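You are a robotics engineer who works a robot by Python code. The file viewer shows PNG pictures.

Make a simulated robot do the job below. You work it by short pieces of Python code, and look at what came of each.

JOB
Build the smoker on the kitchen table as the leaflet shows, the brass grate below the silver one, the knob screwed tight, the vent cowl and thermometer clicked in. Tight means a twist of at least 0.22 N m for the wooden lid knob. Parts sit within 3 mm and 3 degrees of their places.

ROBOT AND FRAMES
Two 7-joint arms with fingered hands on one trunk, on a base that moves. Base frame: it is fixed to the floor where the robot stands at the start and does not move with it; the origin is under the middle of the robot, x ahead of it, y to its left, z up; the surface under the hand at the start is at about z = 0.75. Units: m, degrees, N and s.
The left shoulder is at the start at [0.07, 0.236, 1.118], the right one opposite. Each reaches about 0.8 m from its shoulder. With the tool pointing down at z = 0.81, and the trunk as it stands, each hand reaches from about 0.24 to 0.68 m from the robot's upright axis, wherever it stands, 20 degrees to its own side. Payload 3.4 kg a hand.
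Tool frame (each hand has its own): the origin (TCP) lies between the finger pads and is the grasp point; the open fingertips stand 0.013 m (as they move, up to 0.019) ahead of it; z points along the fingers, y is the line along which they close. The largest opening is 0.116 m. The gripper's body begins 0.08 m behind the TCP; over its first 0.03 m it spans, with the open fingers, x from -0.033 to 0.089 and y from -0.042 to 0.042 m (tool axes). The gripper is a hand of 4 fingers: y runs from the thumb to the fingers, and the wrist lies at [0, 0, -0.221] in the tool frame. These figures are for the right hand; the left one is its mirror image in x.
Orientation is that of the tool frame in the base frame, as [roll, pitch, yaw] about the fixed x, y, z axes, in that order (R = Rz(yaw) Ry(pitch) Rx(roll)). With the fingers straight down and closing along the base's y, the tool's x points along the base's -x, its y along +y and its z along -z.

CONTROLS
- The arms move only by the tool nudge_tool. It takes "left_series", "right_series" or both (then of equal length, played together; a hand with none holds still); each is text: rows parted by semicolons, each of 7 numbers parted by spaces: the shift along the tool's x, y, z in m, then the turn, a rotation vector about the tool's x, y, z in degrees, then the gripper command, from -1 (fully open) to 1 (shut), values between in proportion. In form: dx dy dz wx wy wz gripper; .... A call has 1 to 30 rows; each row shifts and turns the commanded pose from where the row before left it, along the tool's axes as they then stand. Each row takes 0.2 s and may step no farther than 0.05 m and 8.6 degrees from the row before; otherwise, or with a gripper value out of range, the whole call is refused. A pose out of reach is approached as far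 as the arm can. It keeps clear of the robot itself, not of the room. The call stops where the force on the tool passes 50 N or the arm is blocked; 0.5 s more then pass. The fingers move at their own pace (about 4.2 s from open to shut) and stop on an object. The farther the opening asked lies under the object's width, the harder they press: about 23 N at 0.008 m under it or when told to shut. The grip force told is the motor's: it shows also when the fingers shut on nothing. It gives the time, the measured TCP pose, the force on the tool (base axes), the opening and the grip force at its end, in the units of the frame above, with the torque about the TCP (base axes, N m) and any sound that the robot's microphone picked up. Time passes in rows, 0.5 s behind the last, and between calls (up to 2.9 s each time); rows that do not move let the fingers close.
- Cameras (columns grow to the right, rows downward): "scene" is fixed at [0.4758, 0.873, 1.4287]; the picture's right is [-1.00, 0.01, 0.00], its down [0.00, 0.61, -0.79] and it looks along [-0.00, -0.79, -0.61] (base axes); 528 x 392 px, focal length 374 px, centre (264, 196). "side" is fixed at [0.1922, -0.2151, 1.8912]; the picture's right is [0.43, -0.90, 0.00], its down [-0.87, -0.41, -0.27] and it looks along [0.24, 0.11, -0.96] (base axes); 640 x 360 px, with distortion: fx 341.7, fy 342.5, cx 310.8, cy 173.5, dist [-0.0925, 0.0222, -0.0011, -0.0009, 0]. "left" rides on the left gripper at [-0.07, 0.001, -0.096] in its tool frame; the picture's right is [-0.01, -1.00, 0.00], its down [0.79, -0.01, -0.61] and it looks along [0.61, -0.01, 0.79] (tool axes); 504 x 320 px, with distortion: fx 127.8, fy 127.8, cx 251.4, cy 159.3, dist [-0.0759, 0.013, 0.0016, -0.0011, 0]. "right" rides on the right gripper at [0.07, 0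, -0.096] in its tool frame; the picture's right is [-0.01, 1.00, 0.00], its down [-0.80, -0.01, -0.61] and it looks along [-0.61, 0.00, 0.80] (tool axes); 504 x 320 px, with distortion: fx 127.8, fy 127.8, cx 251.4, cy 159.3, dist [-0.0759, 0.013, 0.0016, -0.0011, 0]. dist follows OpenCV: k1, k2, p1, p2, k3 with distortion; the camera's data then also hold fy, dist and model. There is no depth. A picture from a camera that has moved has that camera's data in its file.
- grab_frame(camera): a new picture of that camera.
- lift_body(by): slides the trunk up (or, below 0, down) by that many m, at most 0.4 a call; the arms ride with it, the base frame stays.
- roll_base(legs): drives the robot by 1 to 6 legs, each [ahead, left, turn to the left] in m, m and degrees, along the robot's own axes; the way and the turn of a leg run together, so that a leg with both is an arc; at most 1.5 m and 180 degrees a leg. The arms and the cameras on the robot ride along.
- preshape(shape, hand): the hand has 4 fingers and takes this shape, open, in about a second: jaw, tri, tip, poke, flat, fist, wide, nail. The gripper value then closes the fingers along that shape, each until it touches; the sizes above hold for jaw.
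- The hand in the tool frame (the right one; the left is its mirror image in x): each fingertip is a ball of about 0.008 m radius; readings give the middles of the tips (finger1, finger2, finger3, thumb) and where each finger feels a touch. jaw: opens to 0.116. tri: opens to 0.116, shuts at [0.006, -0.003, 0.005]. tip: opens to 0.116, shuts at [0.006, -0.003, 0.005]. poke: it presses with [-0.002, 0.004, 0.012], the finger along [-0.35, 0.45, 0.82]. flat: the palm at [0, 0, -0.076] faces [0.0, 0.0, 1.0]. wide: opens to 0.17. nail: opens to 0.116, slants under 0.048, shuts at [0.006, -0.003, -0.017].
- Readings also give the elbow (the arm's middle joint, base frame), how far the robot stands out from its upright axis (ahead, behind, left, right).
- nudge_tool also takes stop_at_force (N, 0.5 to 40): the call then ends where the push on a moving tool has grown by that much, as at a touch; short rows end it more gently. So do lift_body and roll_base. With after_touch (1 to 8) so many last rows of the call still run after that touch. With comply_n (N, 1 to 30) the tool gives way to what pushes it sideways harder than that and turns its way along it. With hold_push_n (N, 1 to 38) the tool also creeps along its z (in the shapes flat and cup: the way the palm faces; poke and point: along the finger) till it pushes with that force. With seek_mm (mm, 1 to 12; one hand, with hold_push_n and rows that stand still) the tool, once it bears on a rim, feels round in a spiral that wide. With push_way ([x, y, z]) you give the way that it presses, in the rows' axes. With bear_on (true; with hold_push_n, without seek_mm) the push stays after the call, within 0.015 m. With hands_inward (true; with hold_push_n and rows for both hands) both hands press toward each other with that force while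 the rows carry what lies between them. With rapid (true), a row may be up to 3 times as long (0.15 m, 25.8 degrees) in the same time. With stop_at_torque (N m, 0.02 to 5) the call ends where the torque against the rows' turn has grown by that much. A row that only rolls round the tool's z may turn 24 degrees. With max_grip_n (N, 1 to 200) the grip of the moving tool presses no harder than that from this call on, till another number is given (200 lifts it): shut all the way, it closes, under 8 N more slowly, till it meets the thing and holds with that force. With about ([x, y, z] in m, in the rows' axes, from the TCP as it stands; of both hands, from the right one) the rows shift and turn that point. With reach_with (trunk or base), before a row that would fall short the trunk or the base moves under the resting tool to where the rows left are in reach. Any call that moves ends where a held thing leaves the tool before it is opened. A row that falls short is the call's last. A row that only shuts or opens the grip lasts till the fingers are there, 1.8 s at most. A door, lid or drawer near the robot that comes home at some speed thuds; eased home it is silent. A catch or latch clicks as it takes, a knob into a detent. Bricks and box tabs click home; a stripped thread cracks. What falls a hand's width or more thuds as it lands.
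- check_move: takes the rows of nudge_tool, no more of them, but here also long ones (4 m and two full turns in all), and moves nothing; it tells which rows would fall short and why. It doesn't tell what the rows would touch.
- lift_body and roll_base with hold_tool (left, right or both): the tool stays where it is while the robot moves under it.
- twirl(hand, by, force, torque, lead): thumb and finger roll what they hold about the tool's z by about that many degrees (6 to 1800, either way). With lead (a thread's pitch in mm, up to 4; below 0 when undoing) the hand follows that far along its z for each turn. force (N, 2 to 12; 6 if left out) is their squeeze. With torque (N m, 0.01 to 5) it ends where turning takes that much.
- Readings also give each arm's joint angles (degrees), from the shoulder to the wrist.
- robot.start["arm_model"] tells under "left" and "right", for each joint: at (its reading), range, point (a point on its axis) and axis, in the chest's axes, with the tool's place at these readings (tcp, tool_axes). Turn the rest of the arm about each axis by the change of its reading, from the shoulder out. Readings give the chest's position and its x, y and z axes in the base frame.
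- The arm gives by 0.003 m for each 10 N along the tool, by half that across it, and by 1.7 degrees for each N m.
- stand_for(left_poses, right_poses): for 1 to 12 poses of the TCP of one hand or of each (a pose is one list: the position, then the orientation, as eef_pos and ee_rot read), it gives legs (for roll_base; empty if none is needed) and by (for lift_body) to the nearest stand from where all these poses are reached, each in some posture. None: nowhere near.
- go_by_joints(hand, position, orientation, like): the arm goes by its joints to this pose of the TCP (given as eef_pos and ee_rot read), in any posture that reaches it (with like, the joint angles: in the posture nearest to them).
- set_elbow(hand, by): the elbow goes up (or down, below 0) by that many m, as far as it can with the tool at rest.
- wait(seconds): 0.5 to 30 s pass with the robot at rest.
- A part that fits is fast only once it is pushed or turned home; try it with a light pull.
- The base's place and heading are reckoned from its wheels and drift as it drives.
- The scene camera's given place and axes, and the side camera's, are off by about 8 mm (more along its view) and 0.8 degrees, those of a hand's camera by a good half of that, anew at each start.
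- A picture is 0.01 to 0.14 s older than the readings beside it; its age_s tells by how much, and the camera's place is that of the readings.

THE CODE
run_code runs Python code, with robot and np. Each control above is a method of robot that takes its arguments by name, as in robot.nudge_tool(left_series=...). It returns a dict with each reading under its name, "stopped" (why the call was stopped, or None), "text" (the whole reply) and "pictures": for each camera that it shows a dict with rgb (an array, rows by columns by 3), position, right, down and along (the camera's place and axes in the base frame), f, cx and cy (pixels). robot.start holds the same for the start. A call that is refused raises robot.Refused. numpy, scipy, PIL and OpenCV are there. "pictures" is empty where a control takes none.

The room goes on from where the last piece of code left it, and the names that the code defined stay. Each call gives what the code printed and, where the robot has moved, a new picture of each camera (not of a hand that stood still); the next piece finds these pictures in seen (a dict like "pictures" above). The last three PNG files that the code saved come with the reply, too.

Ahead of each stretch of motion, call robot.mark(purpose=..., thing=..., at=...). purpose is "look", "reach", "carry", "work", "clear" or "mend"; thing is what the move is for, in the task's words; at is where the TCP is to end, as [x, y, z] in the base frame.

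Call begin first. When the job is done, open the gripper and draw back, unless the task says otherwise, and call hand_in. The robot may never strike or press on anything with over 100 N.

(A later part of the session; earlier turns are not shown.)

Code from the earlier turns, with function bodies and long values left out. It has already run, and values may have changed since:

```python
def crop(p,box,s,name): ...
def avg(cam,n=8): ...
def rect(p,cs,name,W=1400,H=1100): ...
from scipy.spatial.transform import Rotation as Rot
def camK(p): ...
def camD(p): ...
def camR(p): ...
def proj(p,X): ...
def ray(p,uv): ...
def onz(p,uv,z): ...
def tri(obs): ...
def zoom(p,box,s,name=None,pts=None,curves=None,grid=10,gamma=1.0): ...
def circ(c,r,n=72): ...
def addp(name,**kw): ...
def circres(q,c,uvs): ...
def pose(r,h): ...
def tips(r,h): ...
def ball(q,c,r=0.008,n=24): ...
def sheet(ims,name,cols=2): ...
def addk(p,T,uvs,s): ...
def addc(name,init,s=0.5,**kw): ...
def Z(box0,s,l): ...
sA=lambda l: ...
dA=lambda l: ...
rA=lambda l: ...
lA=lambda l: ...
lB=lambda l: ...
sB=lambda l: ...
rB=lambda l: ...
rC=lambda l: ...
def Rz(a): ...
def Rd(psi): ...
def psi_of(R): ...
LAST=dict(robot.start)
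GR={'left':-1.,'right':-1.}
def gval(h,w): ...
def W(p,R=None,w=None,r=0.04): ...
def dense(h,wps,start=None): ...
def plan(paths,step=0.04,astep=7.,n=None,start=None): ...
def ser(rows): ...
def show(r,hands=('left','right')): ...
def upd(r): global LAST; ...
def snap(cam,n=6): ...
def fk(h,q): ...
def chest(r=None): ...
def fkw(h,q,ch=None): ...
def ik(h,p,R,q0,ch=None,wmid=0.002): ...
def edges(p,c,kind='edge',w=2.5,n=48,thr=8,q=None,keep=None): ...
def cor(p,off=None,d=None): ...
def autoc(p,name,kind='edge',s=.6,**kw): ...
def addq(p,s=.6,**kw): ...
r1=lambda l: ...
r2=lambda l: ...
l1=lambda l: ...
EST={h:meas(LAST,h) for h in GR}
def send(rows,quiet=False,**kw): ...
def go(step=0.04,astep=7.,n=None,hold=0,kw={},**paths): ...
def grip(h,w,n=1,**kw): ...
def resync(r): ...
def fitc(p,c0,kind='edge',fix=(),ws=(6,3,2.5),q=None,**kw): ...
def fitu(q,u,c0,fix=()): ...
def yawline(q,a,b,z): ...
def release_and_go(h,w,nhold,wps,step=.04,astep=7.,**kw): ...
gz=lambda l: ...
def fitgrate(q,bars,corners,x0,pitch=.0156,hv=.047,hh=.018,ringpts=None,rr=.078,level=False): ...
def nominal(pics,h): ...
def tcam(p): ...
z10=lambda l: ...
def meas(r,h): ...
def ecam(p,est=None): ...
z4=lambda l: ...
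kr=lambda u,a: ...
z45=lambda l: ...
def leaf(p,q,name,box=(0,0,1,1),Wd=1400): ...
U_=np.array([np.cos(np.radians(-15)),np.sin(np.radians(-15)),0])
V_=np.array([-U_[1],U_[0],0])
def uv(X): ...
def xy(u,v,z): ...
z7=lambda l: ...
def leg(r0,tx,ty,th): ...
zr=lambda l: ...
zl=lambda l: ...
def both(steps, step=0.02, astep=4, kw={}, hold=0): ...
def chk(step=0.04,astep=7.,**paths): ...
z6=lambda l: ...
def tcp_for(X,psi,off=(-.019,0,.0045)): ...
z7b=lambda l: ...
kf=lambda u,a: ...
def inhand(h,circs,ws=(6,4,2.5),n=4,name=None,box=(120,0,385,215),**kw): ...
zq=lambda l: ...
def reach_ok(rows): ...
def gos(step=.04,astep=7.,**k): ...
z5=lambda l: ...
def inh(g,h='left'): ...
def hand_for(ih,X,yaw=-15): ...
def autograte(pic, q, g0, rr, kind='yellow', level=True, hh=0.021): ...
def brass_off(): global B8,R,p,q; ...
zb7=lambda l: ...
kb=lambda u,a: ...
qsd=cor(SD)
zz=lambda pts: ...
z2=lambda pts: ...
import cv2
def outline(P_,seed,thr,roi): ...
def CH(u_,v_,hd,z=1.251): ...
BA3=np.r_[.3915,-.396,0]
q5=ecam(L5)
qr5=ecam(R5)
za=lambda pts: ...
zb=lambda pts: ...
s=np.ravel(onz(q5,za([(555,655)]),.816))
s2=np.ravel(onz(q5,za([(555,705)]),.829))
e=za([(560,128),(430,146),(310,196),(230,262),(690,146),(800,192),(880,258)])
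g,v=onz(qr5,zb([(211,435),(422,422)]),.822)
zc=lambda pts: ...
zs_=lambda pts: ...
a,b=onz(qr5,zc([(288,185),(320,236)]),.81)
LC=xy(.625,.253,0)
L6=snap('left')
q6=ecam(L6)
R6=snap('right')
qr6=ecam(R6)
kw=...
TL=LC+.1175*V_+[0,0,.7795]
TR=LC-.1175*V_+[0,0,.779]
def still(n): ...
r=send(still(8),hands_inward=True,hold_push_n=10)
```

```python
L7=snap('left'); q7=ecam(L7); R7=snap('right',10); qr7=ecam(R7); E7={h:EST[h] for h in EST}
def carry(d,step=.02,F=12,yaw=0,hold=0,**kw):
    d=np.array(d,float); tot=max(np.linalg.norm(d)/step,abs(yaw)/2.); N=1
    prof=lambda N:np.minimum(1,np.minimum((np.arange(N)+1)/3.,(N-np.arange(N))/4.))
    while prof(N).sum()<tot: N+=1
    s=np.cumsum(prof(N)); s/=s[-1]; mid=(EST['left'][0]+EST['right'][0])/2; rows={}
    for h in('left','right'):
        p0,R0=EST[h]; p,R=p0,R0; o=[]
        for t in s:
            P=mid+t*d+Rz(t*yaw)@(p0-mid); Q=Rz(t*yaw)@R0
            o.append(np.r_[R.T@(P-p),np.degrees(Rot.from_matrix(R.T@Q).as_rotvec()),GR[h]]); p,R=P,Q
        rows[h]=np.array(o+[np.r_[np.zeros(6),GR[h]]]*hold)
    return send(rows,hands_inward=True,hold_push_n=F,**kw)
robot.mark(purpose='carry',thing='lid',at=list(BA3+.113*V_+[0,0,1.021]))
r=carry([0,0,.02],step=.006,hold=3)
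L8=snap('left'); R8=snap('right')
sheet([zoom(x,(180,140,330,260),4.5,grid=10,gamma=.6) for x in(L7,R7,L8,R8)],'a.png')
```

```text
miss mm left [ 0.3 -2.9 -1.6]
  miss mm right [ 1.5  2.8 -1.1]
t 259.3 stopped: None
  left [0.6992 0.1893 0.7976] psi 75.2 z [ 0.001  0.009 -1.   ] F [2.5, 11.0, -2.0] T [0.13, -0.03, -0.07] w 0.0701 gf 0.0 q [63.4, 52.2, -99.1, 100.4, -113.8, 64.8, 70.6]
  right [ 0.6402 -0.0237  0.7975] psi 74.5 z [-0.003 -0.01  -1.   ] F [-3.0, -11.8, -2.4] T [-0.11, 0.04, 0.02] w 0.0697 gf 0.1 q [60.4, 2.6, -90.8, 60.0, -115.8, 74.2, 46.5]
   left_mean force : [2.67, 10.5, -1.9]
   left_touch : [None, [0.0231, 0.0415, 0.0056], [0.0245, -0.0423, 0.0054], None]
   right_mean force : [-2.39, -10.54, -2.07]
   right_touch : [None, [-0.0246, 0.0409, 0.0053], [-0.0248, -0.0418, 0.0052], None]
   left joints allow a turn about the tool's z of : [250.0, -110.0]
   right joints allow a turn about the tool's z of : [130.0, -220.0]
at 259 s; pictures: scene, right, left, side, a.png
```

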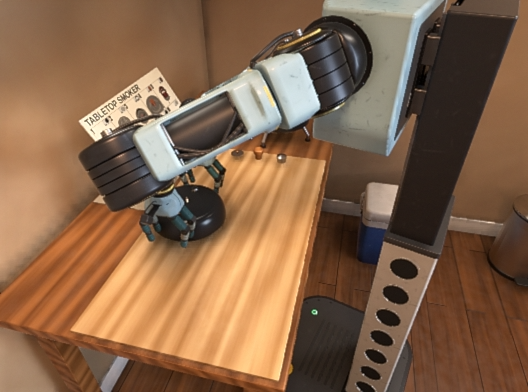

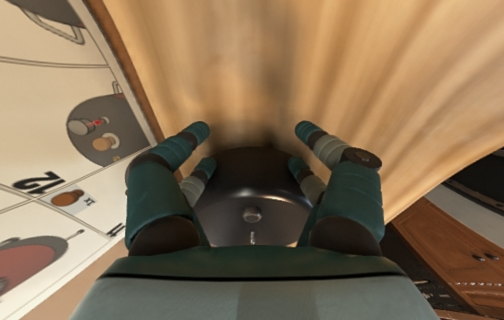

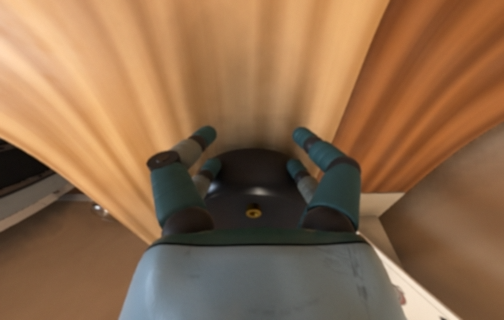

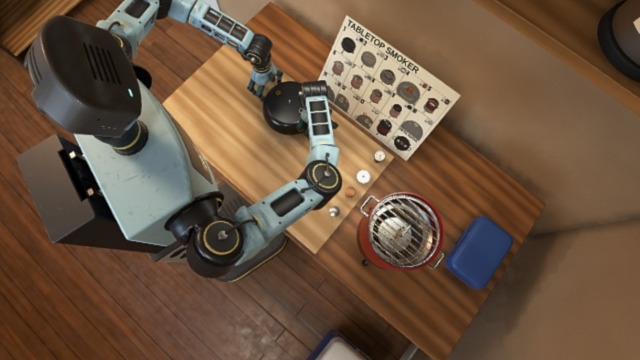

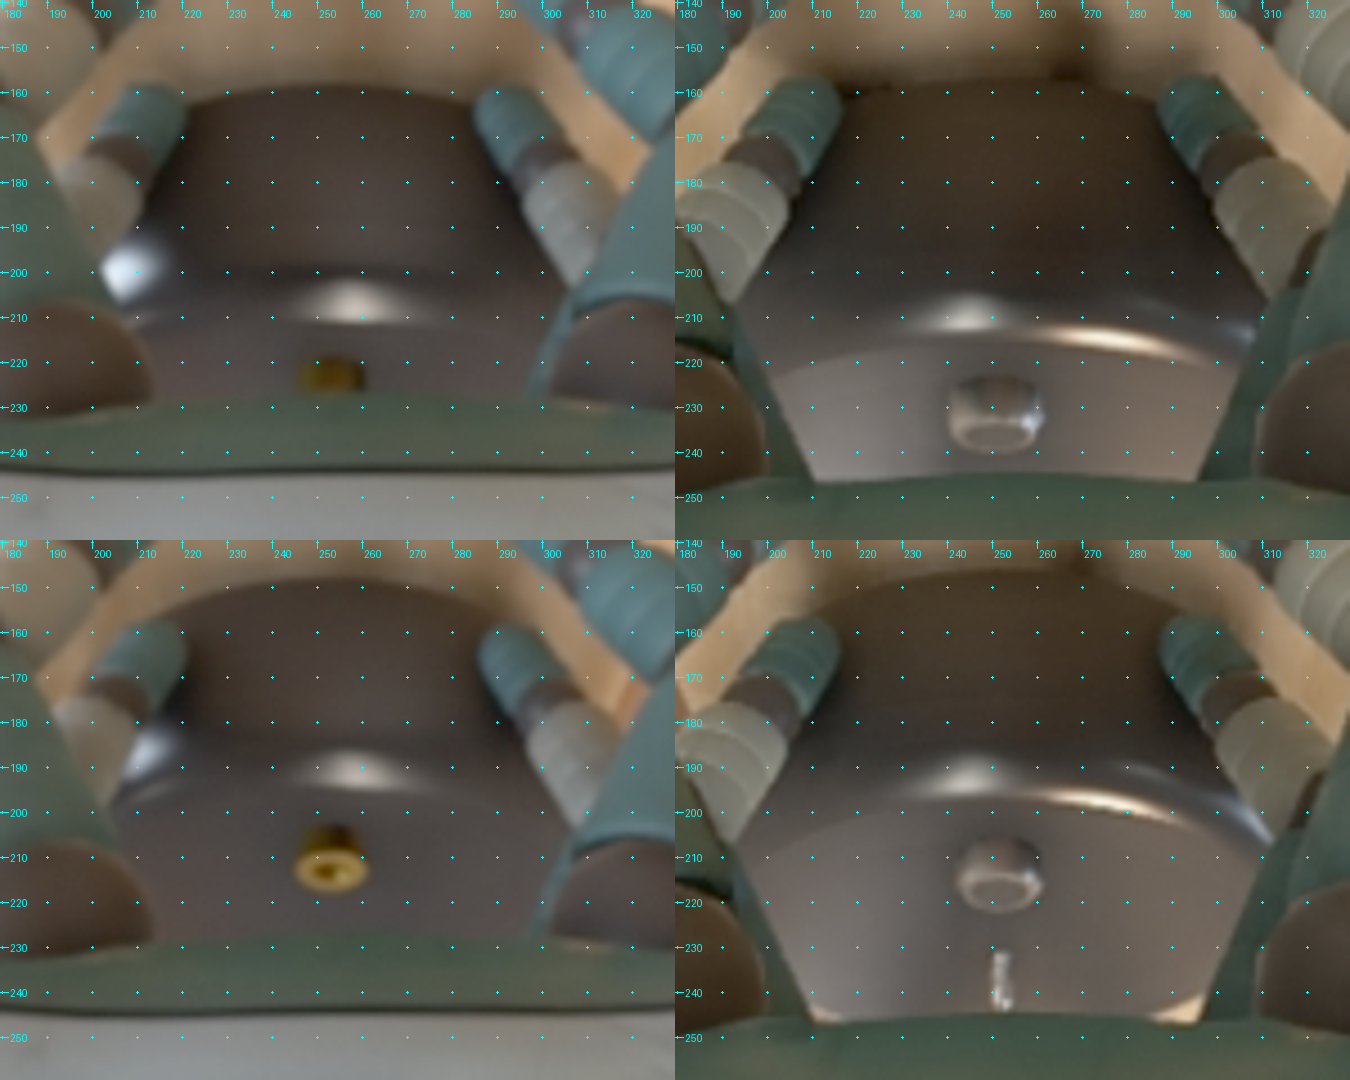

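```python
q8=ecam(L8); qr8=ecam(R8)
def zat(q,u,X):
    d=ray(q,[u])[0]; o=q['position']; t=((X[:2]-o[:2])@d[:2])/(d[:2]@d[:2]); return o+t*d
print('vent before',zat(qr7,(250.7,236),LC-.0525*V_),'now',zat(qr8,(251.5,218),LC-.0525*V_))
print('grom now',zat(q8,(253,213),LC+.0525*V_))
print('edge L before',zat(q7,(254,158.2),LC+.098*V_),'now',zat(q8,(254,147.8),LC+.098*V_))
print('edge R before',zat(qr7,(252,157),LC-.098*V_),'now',zat(qr8,(252,145.8),LC-.098*V_))
print(LAST['left_fingertips'],LAST['right_fingertips'],uv(EST['left'][0]),uv(EST['right'][0]))
g=robot.grab_frame(camera='side'); print([k for k in g if k!='pictures']); print(g['text'][:300])
```

```text
vent before [0.6572 0.0314 0.8228] now [0.6569 0.0315 0.8262]
grom now [0.6837 0.1331 0.8255]
edge L before [0.6949 0.1772 0.7667] now [0.6961 0.1769 0.7677]
edge R before [ 0.6434 -0.0119  0.7651] now [ 0.6439 -0.0121  0.7672]
[[-0.0193, 0.0421, 0.0043], [0.0195, 0.0437, 0.0051], [0.0189, -0.0453, 0.0046], [-0.0193, -0.0427, 0.0041]] [[0.0192, 0.0428, 0.0035], [-0.0186, 0.0423, 0.0048], [-0.0189, -0.0447, 0.0047], [0.018, -0.0429, 0.0034]] [[0.6254 0.3632 0.7979]] [[0.6252 0.1428 0.7973]]
['stopped', 'text', 'taken']
taken
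at 259 s; pictures: none, as the robot has not moved
```

```python
robot.mark(purpose='mend',thing='lid',at=list(LC+.113*V_+[0,0,.779]))
pL,pR=EST['left'][0],EST['right'][0]
r=go(step=.005,left=[W(pL+[0,0,-.004],75,r=.001),W(pL+.0055*V_+[0,0,-.006],75,r=.002),W(LC+.1175*V_+[0,0,.7785],75)],
     right=[W(pR+[0,0,-.004],75,r=.001),W(pR-.0055*V_+[0,0,-.006],75,r=.002),W(LC-.1175*V_+[0,0,.7785],75)])
print(uv(EST['left'][0]),uv(EST['right'][0]))
r=send(still(9),hands_inward=True,hold_push_n=28)
print(r['left_fingertips'],r['right_fingertips']); print(uv(EST['left'][0]),uv(EST['right'][0]))
L9=snap('left'); q9=ecam(L9); R9=snap('right',8); qr9=ecam(R9); E9={h:EST[h] for h in EST}
sheet([zoom(x,(180,140,330,260),4.5,grid=10,gamma=.6) for x in(L7,R7,L9,R9)],'a.png')
```

```text
miss mm left [-0.5 -3.   0.9]
  miss mm right [1.4 3.  1.6]
t 261.5 stopped: None
  left [0.6996 0.1931 0.7795] psi 74.8 z [-0.001 -0.009 -1.   ] F [1.3, 5.2, 1.9] T [-0.04, 0.04, 0.04] w 0.068 gf 0.2 q [61.2, 51.7, -99.4, 97.8, -114.6, 61.4, 69.0]
  right [ 0.6399 -0.0285  0.7807] psi 75.1 z [ 0.006  0.004 -1.   ] F [-0.9, -5.2, 4.1] T [0.03, -0.09, -0.15] w 0.0682 gf 0.0 q [58.9, 2.2, -91.1, 57.0, -115.8, 71.2, 43.7]
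   left_touch : [None, [0.025, 0.0399, 0.0055], [0.0242, -0.0398, 0.0059], None]
   right_touch : [None, [-0.0255, 0.0383, 0.0053], [-0.0239, -0.039, 0.0056], None]
   left joints allow a turn about the tool's z of : [250.0, -110.0]
   right joints allow a turn about the tool's z of : [140.0, -210.0]
[[0.6251 0.3693 0.7789]] [[0.6252 0.1368 0.7791]]
  miss mm left [-1.1 -4.8  1.2]
  miss mm right [1.9 3.3 0.7]
t 264.0 stopped: None
  left [0.699  0.1904 0.7805] psi 75.1 z [ 0.005  0.006 -1.   ] F [8.6, 27.4, 4.8] T [0.03, -0.02, 0.09] w 0.0691 gf 0.0 q [61.3, 50.7, -99.3, 97.3, -115.0, 62.4, 69.8]
  right [ 0.6406 -0.0263  0.7797] psi 75.0 z [ 0.003 -0.008 -1.   ] F [-7.6, -26.8, 4.6] T [-0.02, -0.04, -0.18] w 0.0699 gf 0.1 q [58.9, 1.1, -91.4, 55.7, -116.1, 71.6, 44.1]
   left_mean force : [6.35, 23.7, 3.4]
   left_touch : [None, [0.0232, 0.0419, 0.0054], [0.0232, -0.0424, 0.0059], None]
   right_mean force : [-6.46, -22.7, 4.12]
   right_touch : [None, [-0.0231, 0.0416, 0.0054], [-0.0225, -0.0416, 0.0047], None]
   left joints allow a turn about the tool's z of : [250.0, -110.0]
   right joints allow a turn about the tool's z of : [140.0, -210.0]
[[-0.0193, 0.0421, 0.0043], [0.0179, 0.0431, 0.0044], [0.0184, -0.0438, 0.006], [-0.0193, -0.0427, 0.0041]] [[0.0192, 0.0428, 0.0035], [-0.0196, 0.044, 0.0053], [-0.0184, -0.0437, 0.0048], [0.018, -0.0429, 0.0034]]
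[[0.6253 0.3644 0.7801]] [[0.6262 0.1405 0.7798]]
at 264 s; pictures: scene, right, left, side, a.png
```

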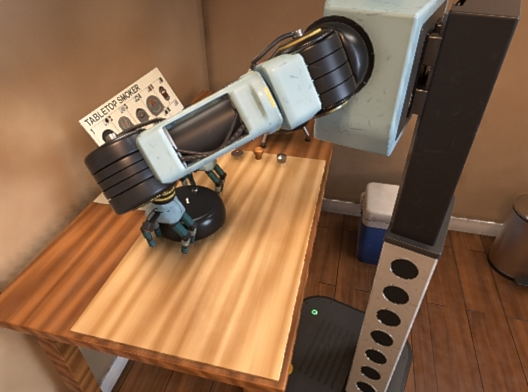

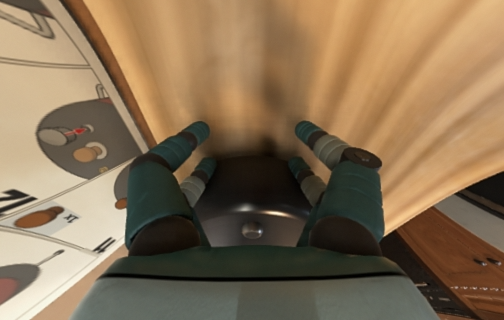

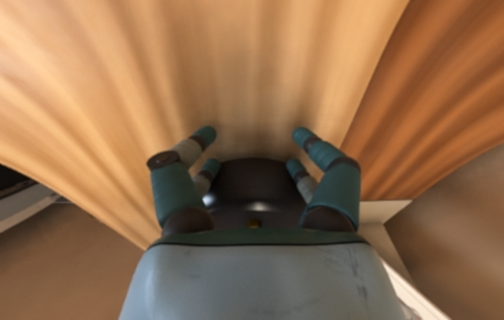

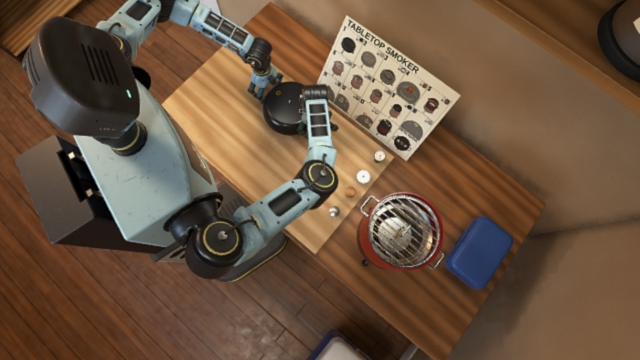

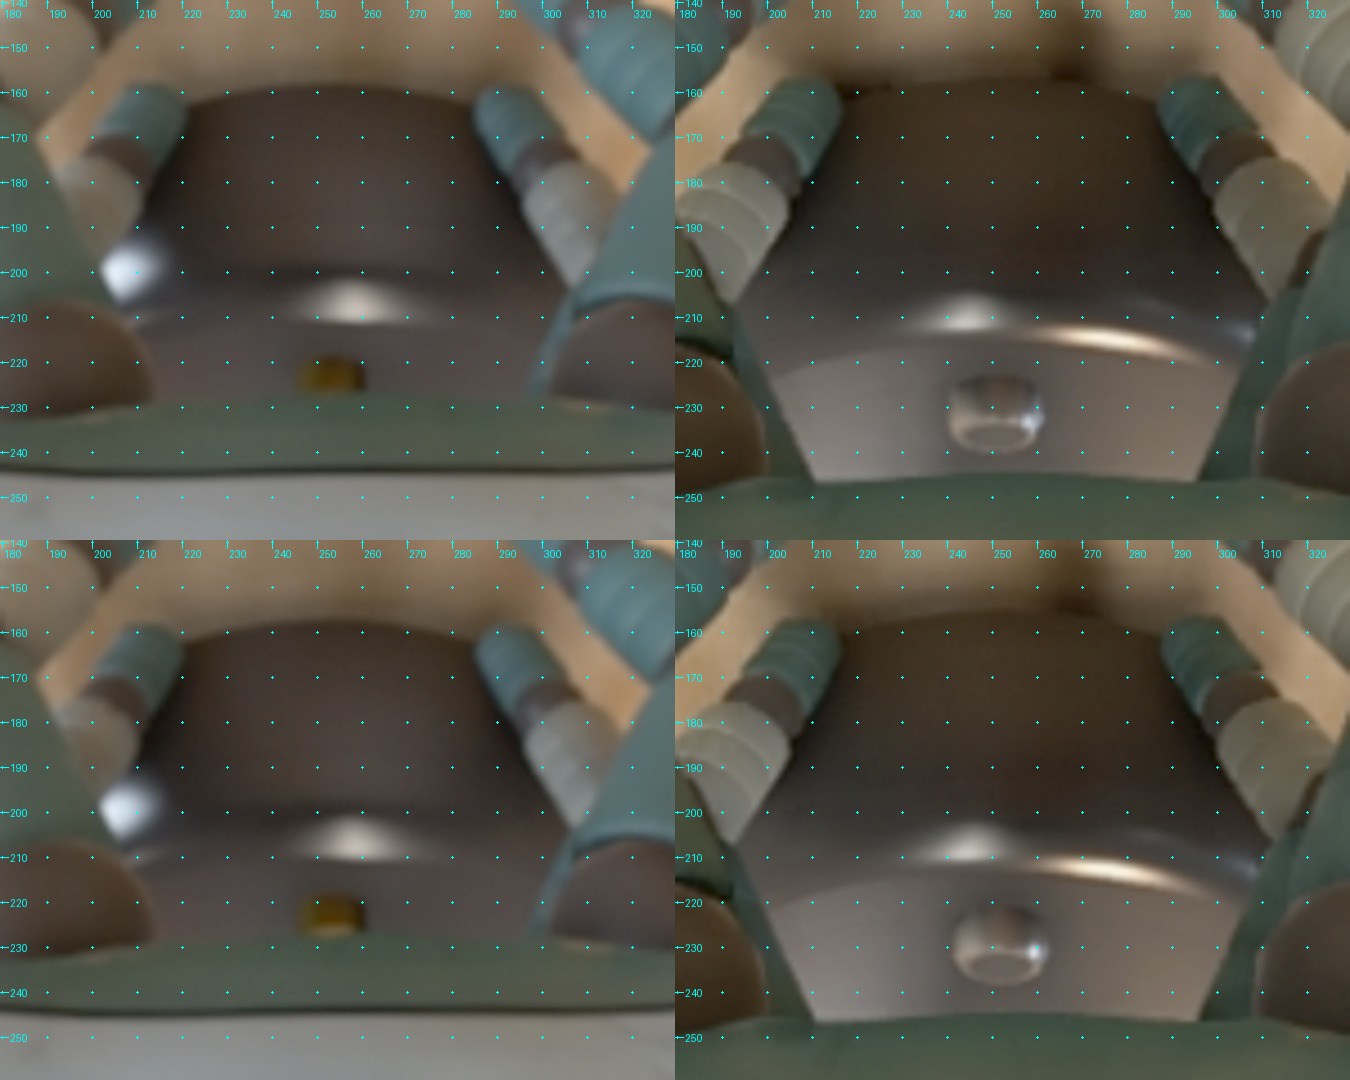

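```python
robot.mark(purpose='carry',thing='lid',at=list(BA3+.113*V_+[0,0,1.021]))
r=carry([0,0,.02],step=.006,hold=3,F=28)
L10=snap('left'); R10=snap('right')
print(uv(EST['left'][0]),uv(EST['right'][0]))
sheet([zoom(x,(180,140,330,260),4.5,grid=10,gamma=.6) for x in(L9,R9,L10,R10)],'a.png')
```

```text
miss mm left [-1.   1.  -3.7]
  miss mm right [-0.2  0.1 -1.8]
t 265.9 stopped: None
  left [0.698  0.1919 0.7961] psi 75.2 z [ 0.001  0.011 -1.   ] F [6.9, 26.8, -1.9] T [0.21, 0.02, 0.07] w 0.0683 gf 0.1 q [62.7, 52.4, -98.5, 100.3, -114.0, 64.9, 70.3]
  right [ 0.6408 -0.0261  0.7984] psi 75.0 z [-0.003 -0.012 -1.   ] F [-6.4, -27.4, -2.5] T [-0.21, -0.01, -0.13] w 0.0699 gf 0.1 q [60.5, 2.8, -91.0, 60.2, -115.8, 74.2, 46.1]
   left_mean force : [7.02, 26.79, -1.79]
   left_touch : [None, [0.0233, 0.0422, 0.0047], [0.0228, -0.0413, 0.0044], None]
   right_mean force : [-7.06, -26.93, -1.77]
   right_touch : [None, [-0.0226, 0.0414, 0.0051], [-0.0232, -0.0415, 0.005], None]
   left joints allow a turn about the tool's z of : [250.0, -110.0]
   right joints allow a turn about the tool's z of : [130.0, -220.0]
[[0.6241 0.3651 0.7964]] [[0.626  0.1406 0.7981]]
at 266 s; pictures: scene, right, left, side, a.png
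```

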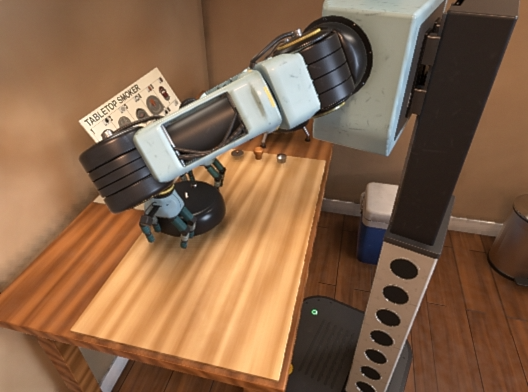

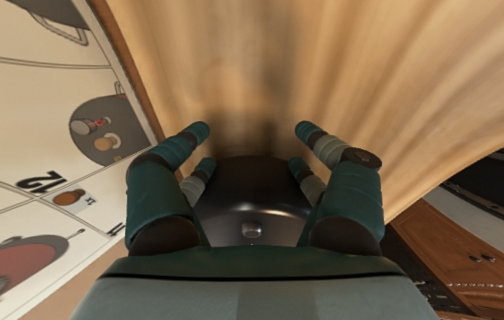

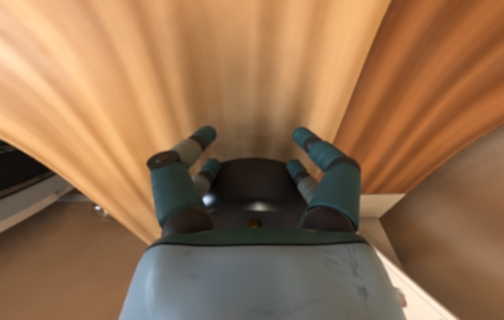

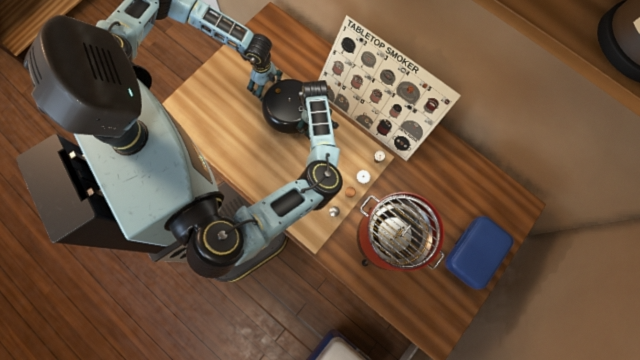

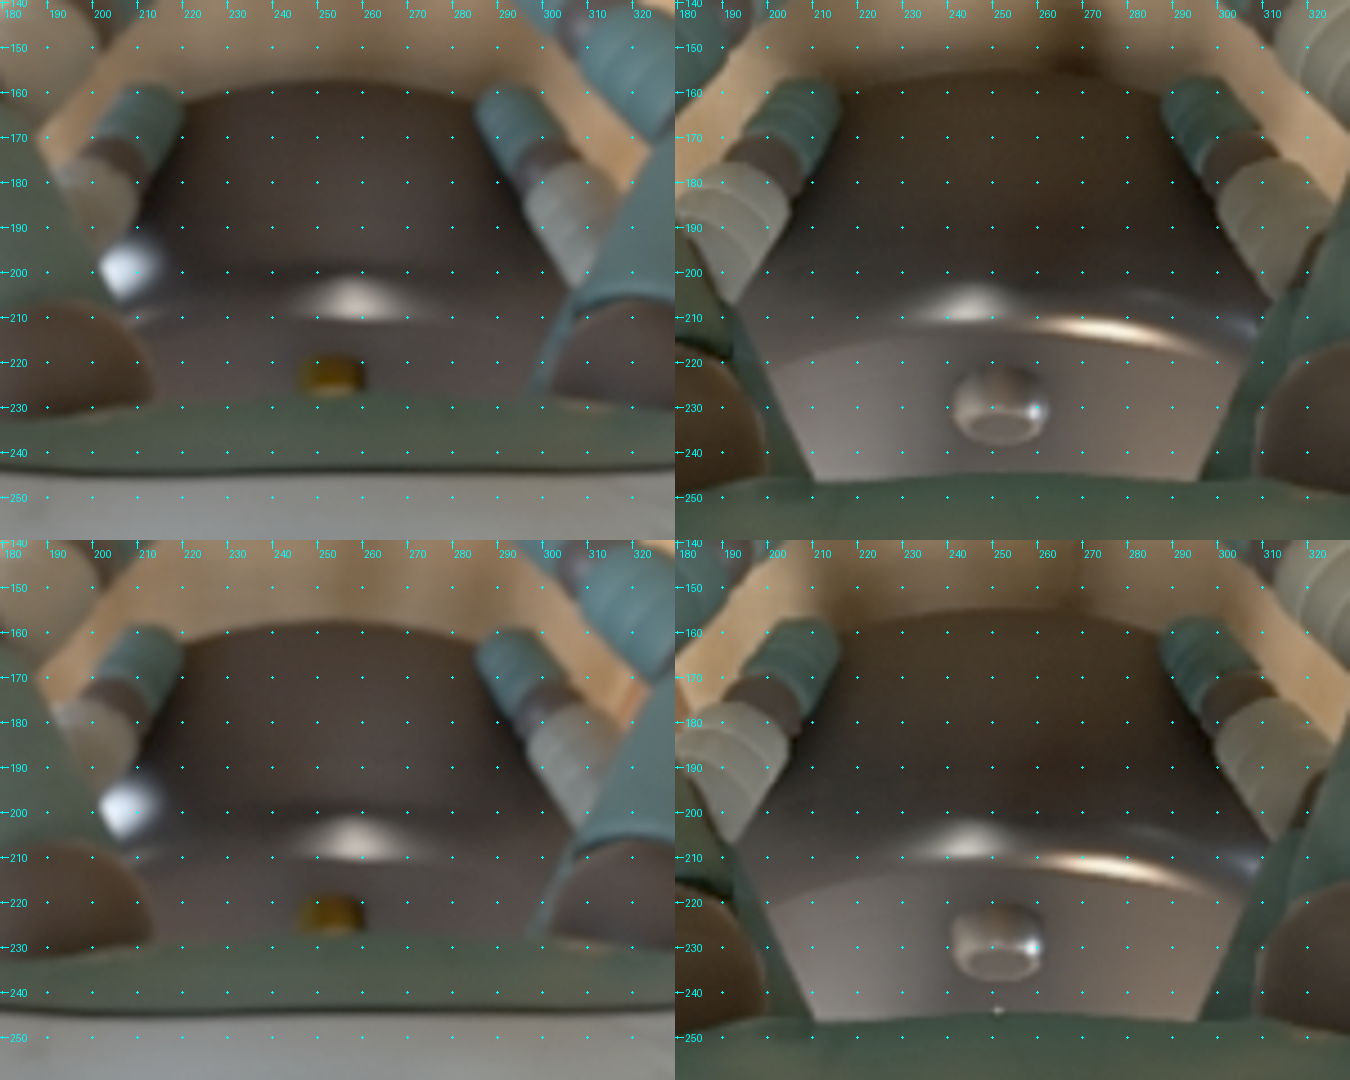

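```python
def shift(A,B,box):
    a=cv2.resize(A['rgb'][box[1]:box[3],box[0]:box[2]].astype(np.float32).mean(2),None,fx=10,fy=10,interpolation=cv2.INTER_CUBIC)
    m=8; b=cv2.resize(B['rgb'][box[1]-m:box[3]+m,box[0]-m:box[2]+m].astype(np.float32).mean(2),None,fx=10,fy=10,interpolation=cv2.INTER_CUBIC)
    c=cv2.matchTemplate(b,a,cv2.TM_CCOEFF_NORMED); j=np.unravel_index(c.argmax(),c.shape); return (j[1]/10-m,j[0]/10-m,float(c.max()))
r=upd(robot.wait(seconds=3)); show(r)
L11=snap('left'); R11=snap('right')
print(shift(R9,R10,(238,218,266,240)),shift(R10,R11,(238,218,266,240)),shift(L9,L10,(240,198,275,222)),shift(L10,L11,(240,198,275,222)))
```

```text
t 268.9 stopped: None
  left [0.698  0.1915 0.7962] psi 75.2 z [-0.001  0.011 -1.   ] F [7.7, 28.6, -1.6] T [0.15, -0.04, 0.04] w 0.0683 gf 0.0 q [62.7, 52.3, -98.5, 100.3, -114.0, 65.0, 70.2]
  right [ 0.6408 -0.0265  0.7983] psi 74.9 z [-0.003 -0.012 -1.   ] F [-6.6, -28.1, -1.8] T [-0.17, 0.04, -0.14] w 0.0687 gf 0.0 q [60.5, 2.8, -90.9, 60.1, -115.8, 74.2, 46.1]
   left_mean force : [6.95, 27.53, -2.22]
   left_touch : [None, [0.023, 0.041, 0.0052], [0.0224, -0.0422, 0.0052], None]
   right_mean force : [-7.0, -27.55, -2.1]
   right_touch : [None, [-0.0231, 0.0428, 0.0058], [-0.0222, -0.0409, 0.0048], None]
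(np.float64(-0.5999999999999996), np.float64(-1.0), 0.9755233526229858) (np.float64(0.5), np.float64(0.5), 0.9837458729743958) (np.float64(0.09999999999999964), np.float64(0.0), 0.9996535181999207) (np.float64(0.09999999999999964), np.float64(-0.20000000000000018), 0.999274492263794)
at 269 s; pictures: scene, side
```

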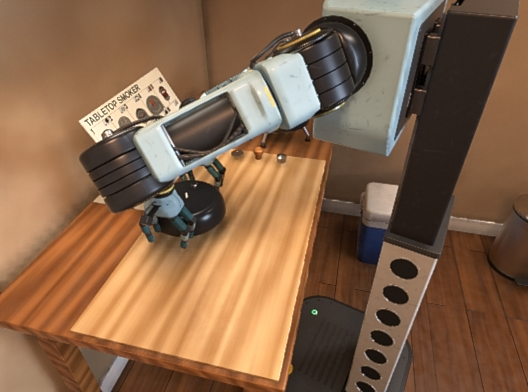

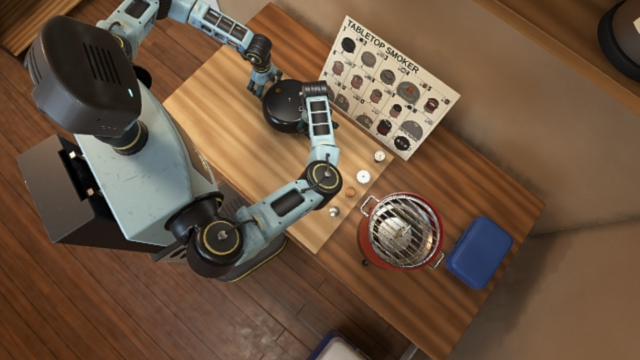

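```python
d=-.05*U_-.163*V_+[0,0,.262]
rows={h:np.tile(np.r_[EST[h][1].T@d/10,0,0,0,GR[h]],(10,1)) for h in('left','right')}
assert reach_ok(rows)
r=carry(d,step=.016,F=28)
L12=snap('left'); R12=snap('right')
print(uv(EST['left'][0]),uv(EST['right'][0]))
print(shift(R11,R12,(238,218,266,240)),shift(L11,L12,(240,214,266,226)))
sheet([zoom(x,(180,140,330,260),4.5,grid=10,gamma=.6) for x in(L11,R11,L12,R12)],'a.png')
```

```text
miss mm left [-2.7 -0.1  5.9]
  miss mm right [-0.6 -1.  -4. ]
t 274.2 stopped: None
  left [0.6041 0.046  1.0643] psi 75.3 z [-0.001  0.002 -1.   ] F [5.9, 18.2, -1.3] T [0.15, 0.03, 0.16] w 0.0675 gf 0.1 q [85.7, 30.7, -79.4, 110.2, -90.7, 99.3, 94.5]
  right [ 0.5492 -0.1723  1.0561] psi 75.5 z [ 0.002 -0.    -1.   ] F [-6.8, -19.6, -1.5] T [-0.19, -0.02, 0.13] w 0.0688 gf 0.0 q [80.5, 41.7, -73.8, 103.1, -95.1, 101.0, 44.1]
   left_touch : [None, [0.0242, 0.0391, 0.0053], [0.0231, -0.0396, 0.0047], None]
   right_touch : [None, [-0.0232, 0.0411, 0.0044], [-0.0239, -0.0418, 0.0055], None]
   left joints allow a turn about the tool's z of : [260.0, -80.0]
   right joints allow a turn about the tool's z of : [130.0, -210.0]
[[0.5715 0.2013 1.0643]] [[ 0.5757 -0.0236  1.0561]]
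(np.float64(2.3000000000000007), np.float64(-0.40000000000000036), 0.8343184590339661) (np.float64(-3.8), np.float64(-1.5999999999999996), 0.877526581287384)
at 274 s; pictures: scene, right, left, side, a.png
```

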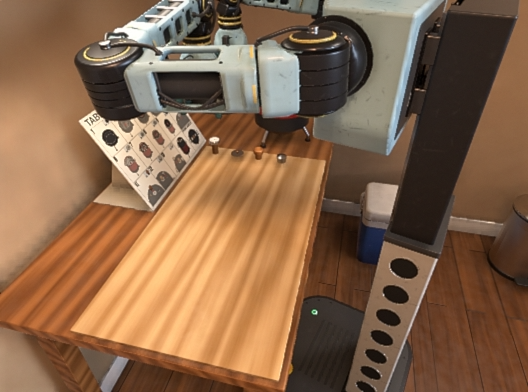

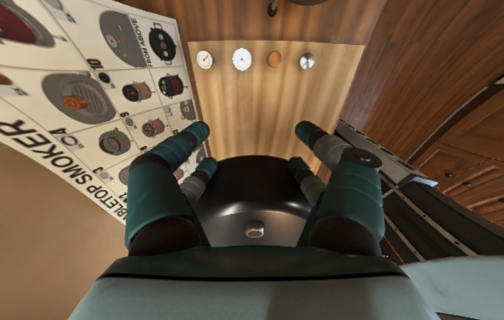

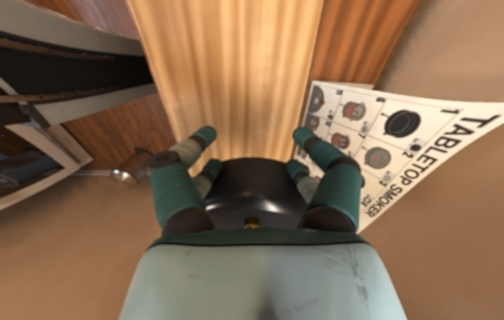

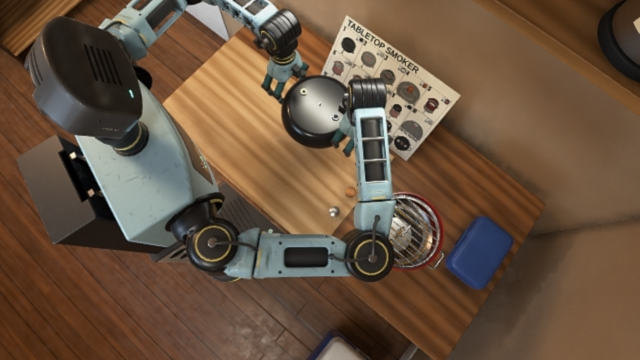

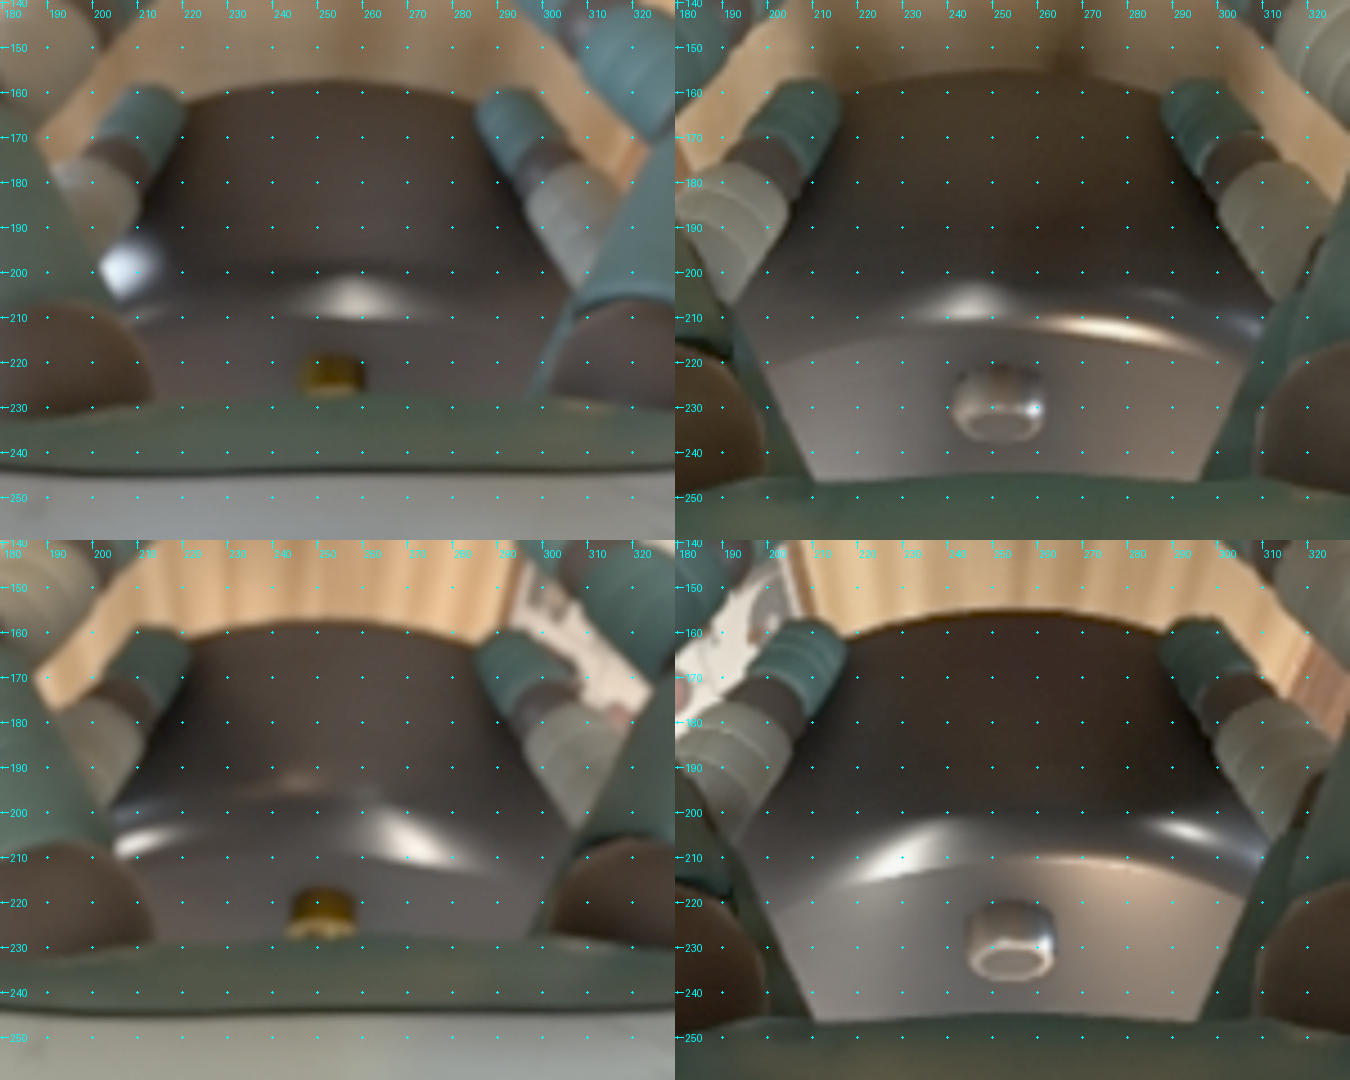

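```python
print(r['text'])
zoom(ecam(R12),(0,0,340,240),4.2,'a.png',grid=0)
S12=snap('side',8); zoom(cor(S12),(260,55,380,165),9,'b.png',grid=0,gamma=.7)
```

```text
clock: 274.2
left_eef_pos: [0.6041, 0.046, 1.0643]
left_ee_rot: [179.9, 0.1, -104.7]
left_ft_force: [5.9, 18.2, -1.3]
left_ft_torque: [0.15, 0.03, 0.16]
left_grip_width: 0.0675
left_finger_force: 0.1
left_shape: jaw
left_fingertips: [[-0.0193, 0.0421, 0.0043], [0.0187, 0.0414, 0.0047], [0.0194, -0.0418, 0.0036], [-0.0193, -0.0427, 0.0041]]
left_touch: [-, [0.0242, 0.0391, 0.0053], [0.0231, -0.0396, 0.0047], -]
left_joint angles: [85.7, 30.7, -79.4, 110.2, -90.7, 99.3, 94.5]
left_elbow: [0.6737, 0.3402, 1.2385]
right_eef_pos: [0.5492, -0.1723, 1.0561]
right_ee_rot: [-179.9, 0.0, -104.5]
right_ft_force: [-6.8, -19.6, -1.5]
right_ft_torque: [-0.19, -0.02, 0.13]
right_grip_width: 0.0688
right_finger_force: 0.0
right_shape: jaw
right_fingertips: [[0.0192, 0.0428, 0.0035], [-0.0189, 0.0428, 0.0053], [-0.0191, -0.0434, 0.0045], [0.018, -0.0429, 0.0034]]
right_touch: [-, [-0.0232, 0.0411, 0.0044], [-0.0239, -0.0418, 0.0055], -]
right_joint angles: [80.5, 41.7, -73.8, 103.1, -95.1, 101.0, 44.1]
right_elbow: [0.2717, -0.2923, 1.2204]
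left joints allow a turn about the tool's z of: [260.0, -80.0]
right joints allow a turn about the tool's z of: [130.0, -210.0]
trunk travel left (down, up): [-0.759, 0.181]
robot x, y, heading: [0.223, 0.1953, -30.5]
stands out: [0.543, 0.263, 0.414, 0.468]
chest position: [0.2251, 0.1959, 1.251]
chest axes: [[0.8635, -0.5044, -0.0035], [0.5044, 0.8635, 0.0003], [0.0028, -0.0021, 1.0]]
at 274 s; pictures: a.png, b.png
```

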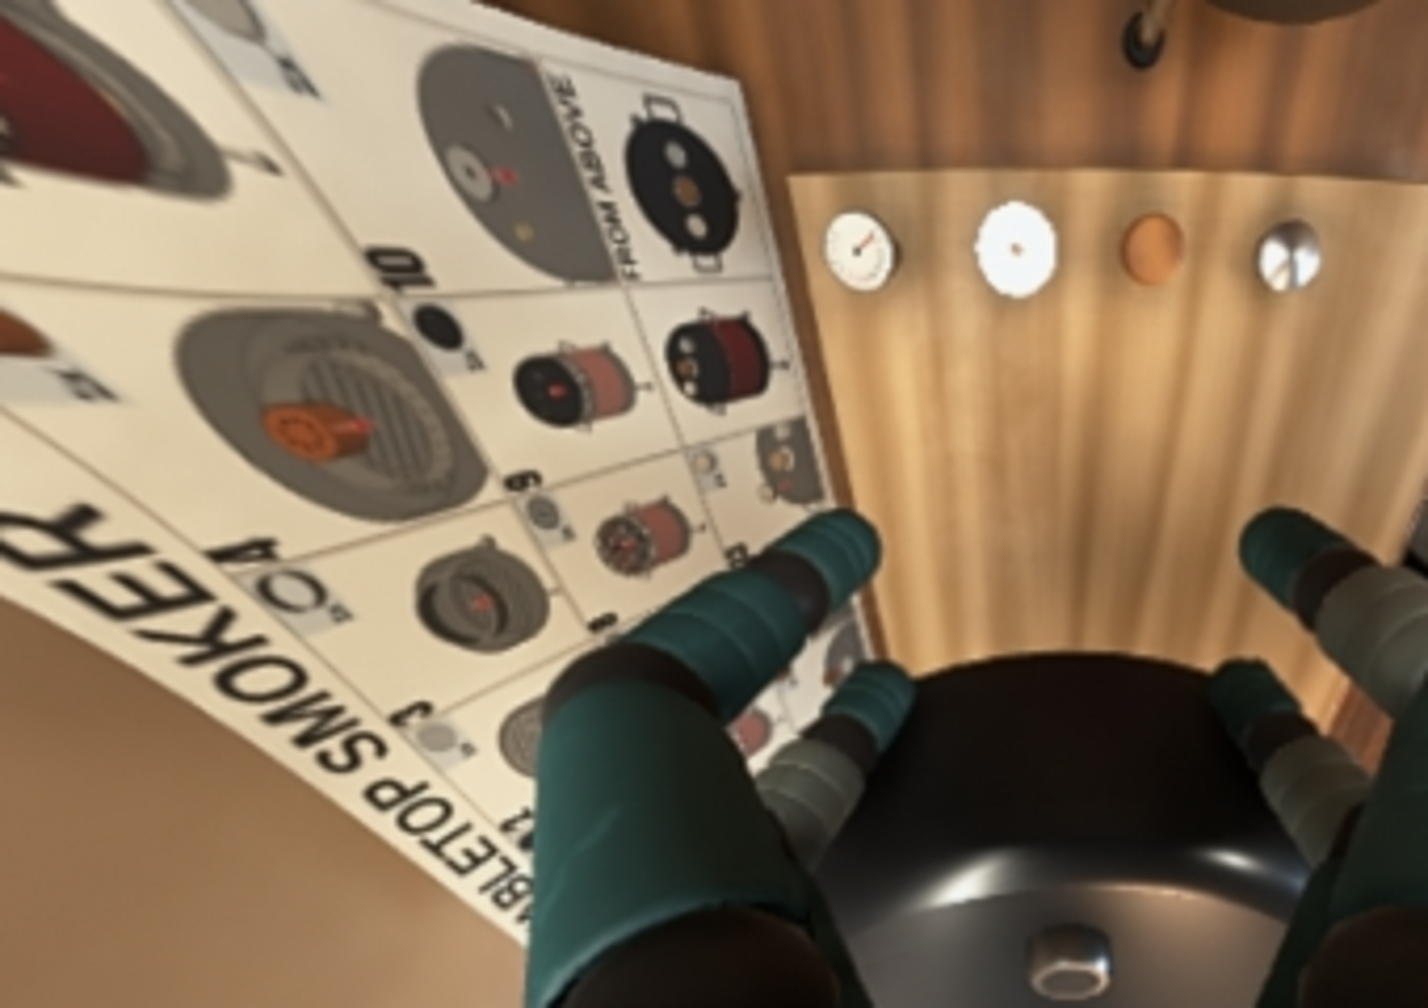

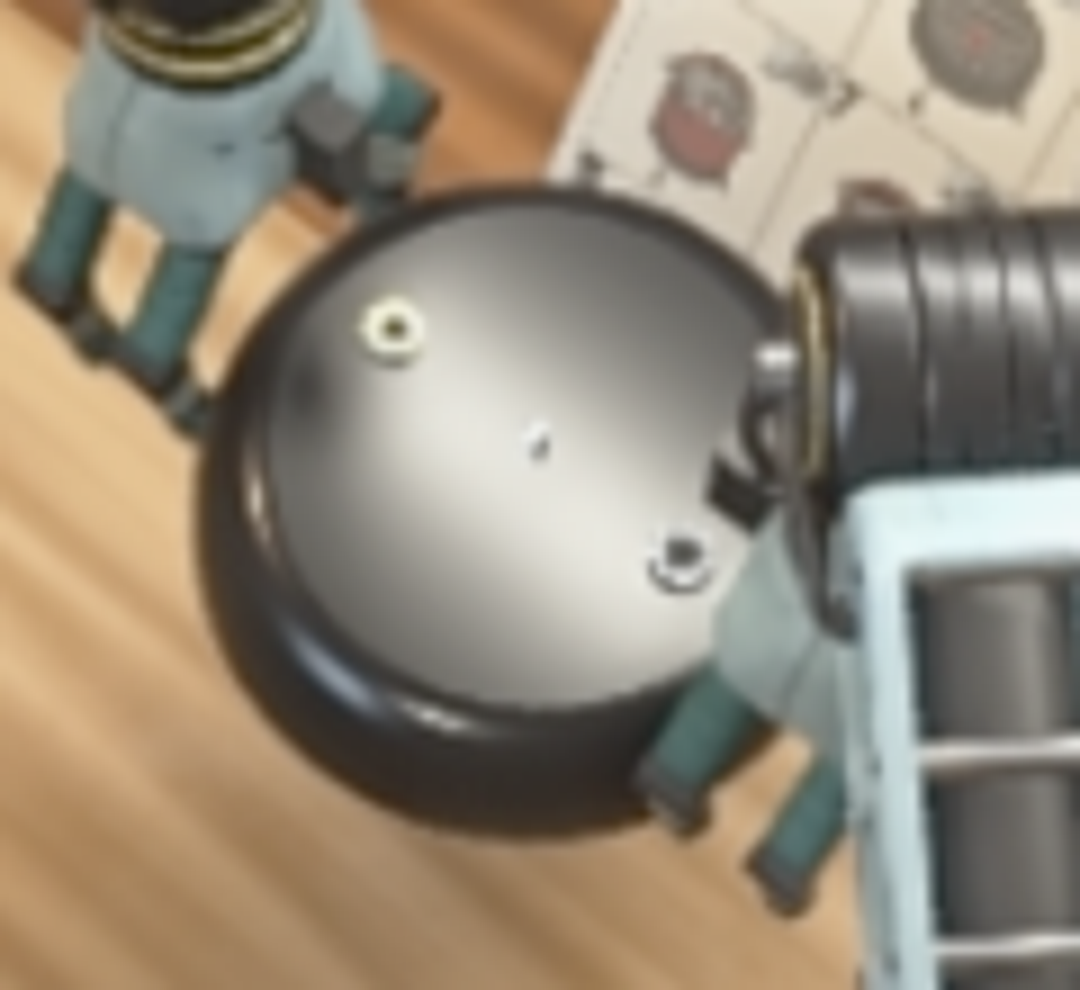

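```python
def carry2(dL,dR,n=5,F=28,rot=(0,0,0),**kw):
    s=np.linspace(0,1,n+1)[1:]; s=s*s*(3-2*s); rows={}
    for h,d in(('left',dL),('right',dR)):
        p0,R0=EST[h]; p,R=p0,R0; o=[]
        for t in s:
            P=p0+t*np.array(d); Q=Rot.from_rotvec(np.radians(t*np.array(rot,float))).as_matrix()@R0
            o.append(np.r_[R.T@(P-p),np.degrees(Rot.from_matrix(R.T@Q).as_rotvec()),GR[h]]); p,R=P,Q
        rows[h]=np.array(o)
    return send(rows,hands_inward=True,hold_push_n=F,**kw)
r=carry2(.0015*U_+[0,0,-.004],-.0015*U_+[0,0,.004],n=5)
print(uv(EST['left'][0]),uv(EST['right'][0]))
Fq=np.array(r['left_ft_force'])@V_; print(Fq)
if Fq>19:
    x,y,hd=LAST['robot x, y, heading']
    mid=(EST['left'][0]+EST['right'][0])/2
    d=Rz(-hd)@np.r_[(BA3-mid)[:2],0]; print(d,uv(np.r_[x,y,0]+np.r_[(BA3-mid)[:2],0]))
    r=resync(robot.roll_base(legs=[[float(d[0]),float(d[1])*.985,0]]))
    print(r['robot x, y, heading'],uv(EST['left'][0]),uv(EST['right'][0]))
L13=snap('left'); R13=snap('right')
sheet([zoom(x,(180,110,330,260),4.5,grid=10,gamma=.6) for x in(L13,R13)],'a.png')
```

```text
miss mm left [ 0.2 -0.7 -0.7]
  miss mm right [1.2 1.3 1. ]
t 275.8 stopped: None
  left [0.6059 0.0457 1.0583] psi 75.2 z [ 0.003  0.003 -1.   ] F [8.0, 26.5, -2.5] T [0.13, -0.05, 0.08] w 0.0678 gf 0.2 q [85.4, 30.6, -79.8, 109.9, -91.2, 98.9, 94.2]
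  right [ 0.5497 -0.17    1.0609] psi 75.3 z [ 0.    -0.006 -1.   ] F [-8.3, -26.3, -1.8] T [-0.18, 0.04, 0.15] w 0.0687 gf 0.1 q [81.0, 41.5, -73.6, 103.2, -94.8, 101.7, 44.5]
   left_touch : [None, [0.0233, 0.0411, 0.0046], [0.0225, -0.0402, 0.0047], None]
   right_touch : [None, [-0.0233, 0.0411, 0.0051], [-0.0228, -0.0423, 0.0045], None]
   left joints allow a turn about the tool's z of : [260.0, -80.0]
   right joints allow a turn about the tool's z of : [130.0, -210.0]
[[0.5734 0.2007 1.0596]] [[ 0.575  -0.022   1.0611]]
27.667586757480475
[ 0.0089 -0.3821  0.    ] [[ 0.0713 -0.1242  0.    ]]
t 288.7 stopped: None
  left [ 0.4237 -0.2903  1.059 ] psi 75.1 z [ 0.005  0.004 -1.   ] F [6.3, 26.7, -2.0] T [0.2, -0.04, -0.11] w 0.0697 gf 0.0 q [85.4, 30.5, -79.9, 109.8, -91.4, 98.9, 93.8]
  right [ 0.3665 -0.5076  1.0621] psi 75.4 z [-0.001 -0.005 -1.   ] F [-6.8, -27.1, -1.3] T [-0.18, 0.09, -0.02] w 0.0688 gf 0.1 q [81.1, 41.5, -73.5, 103.1, -94.6, 101.8, 44.7]
   left_touch : [None, [0.0226, 0.0407, 0.0066], [0.0227, -0.0411, 0.0058], None]
   right_touch : [None, [-0.0226, 0.0411, 0.0051], [-0.0229, -0.0408, 0.0046], None]
[0.0354, -0.1429, -29.9] [[ 0.4837 -0.1716  1.0594]] [[ 0.4853 -0.396   1.0615]]
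at 289 s; pictures: scene, right, left, side, a.png
```

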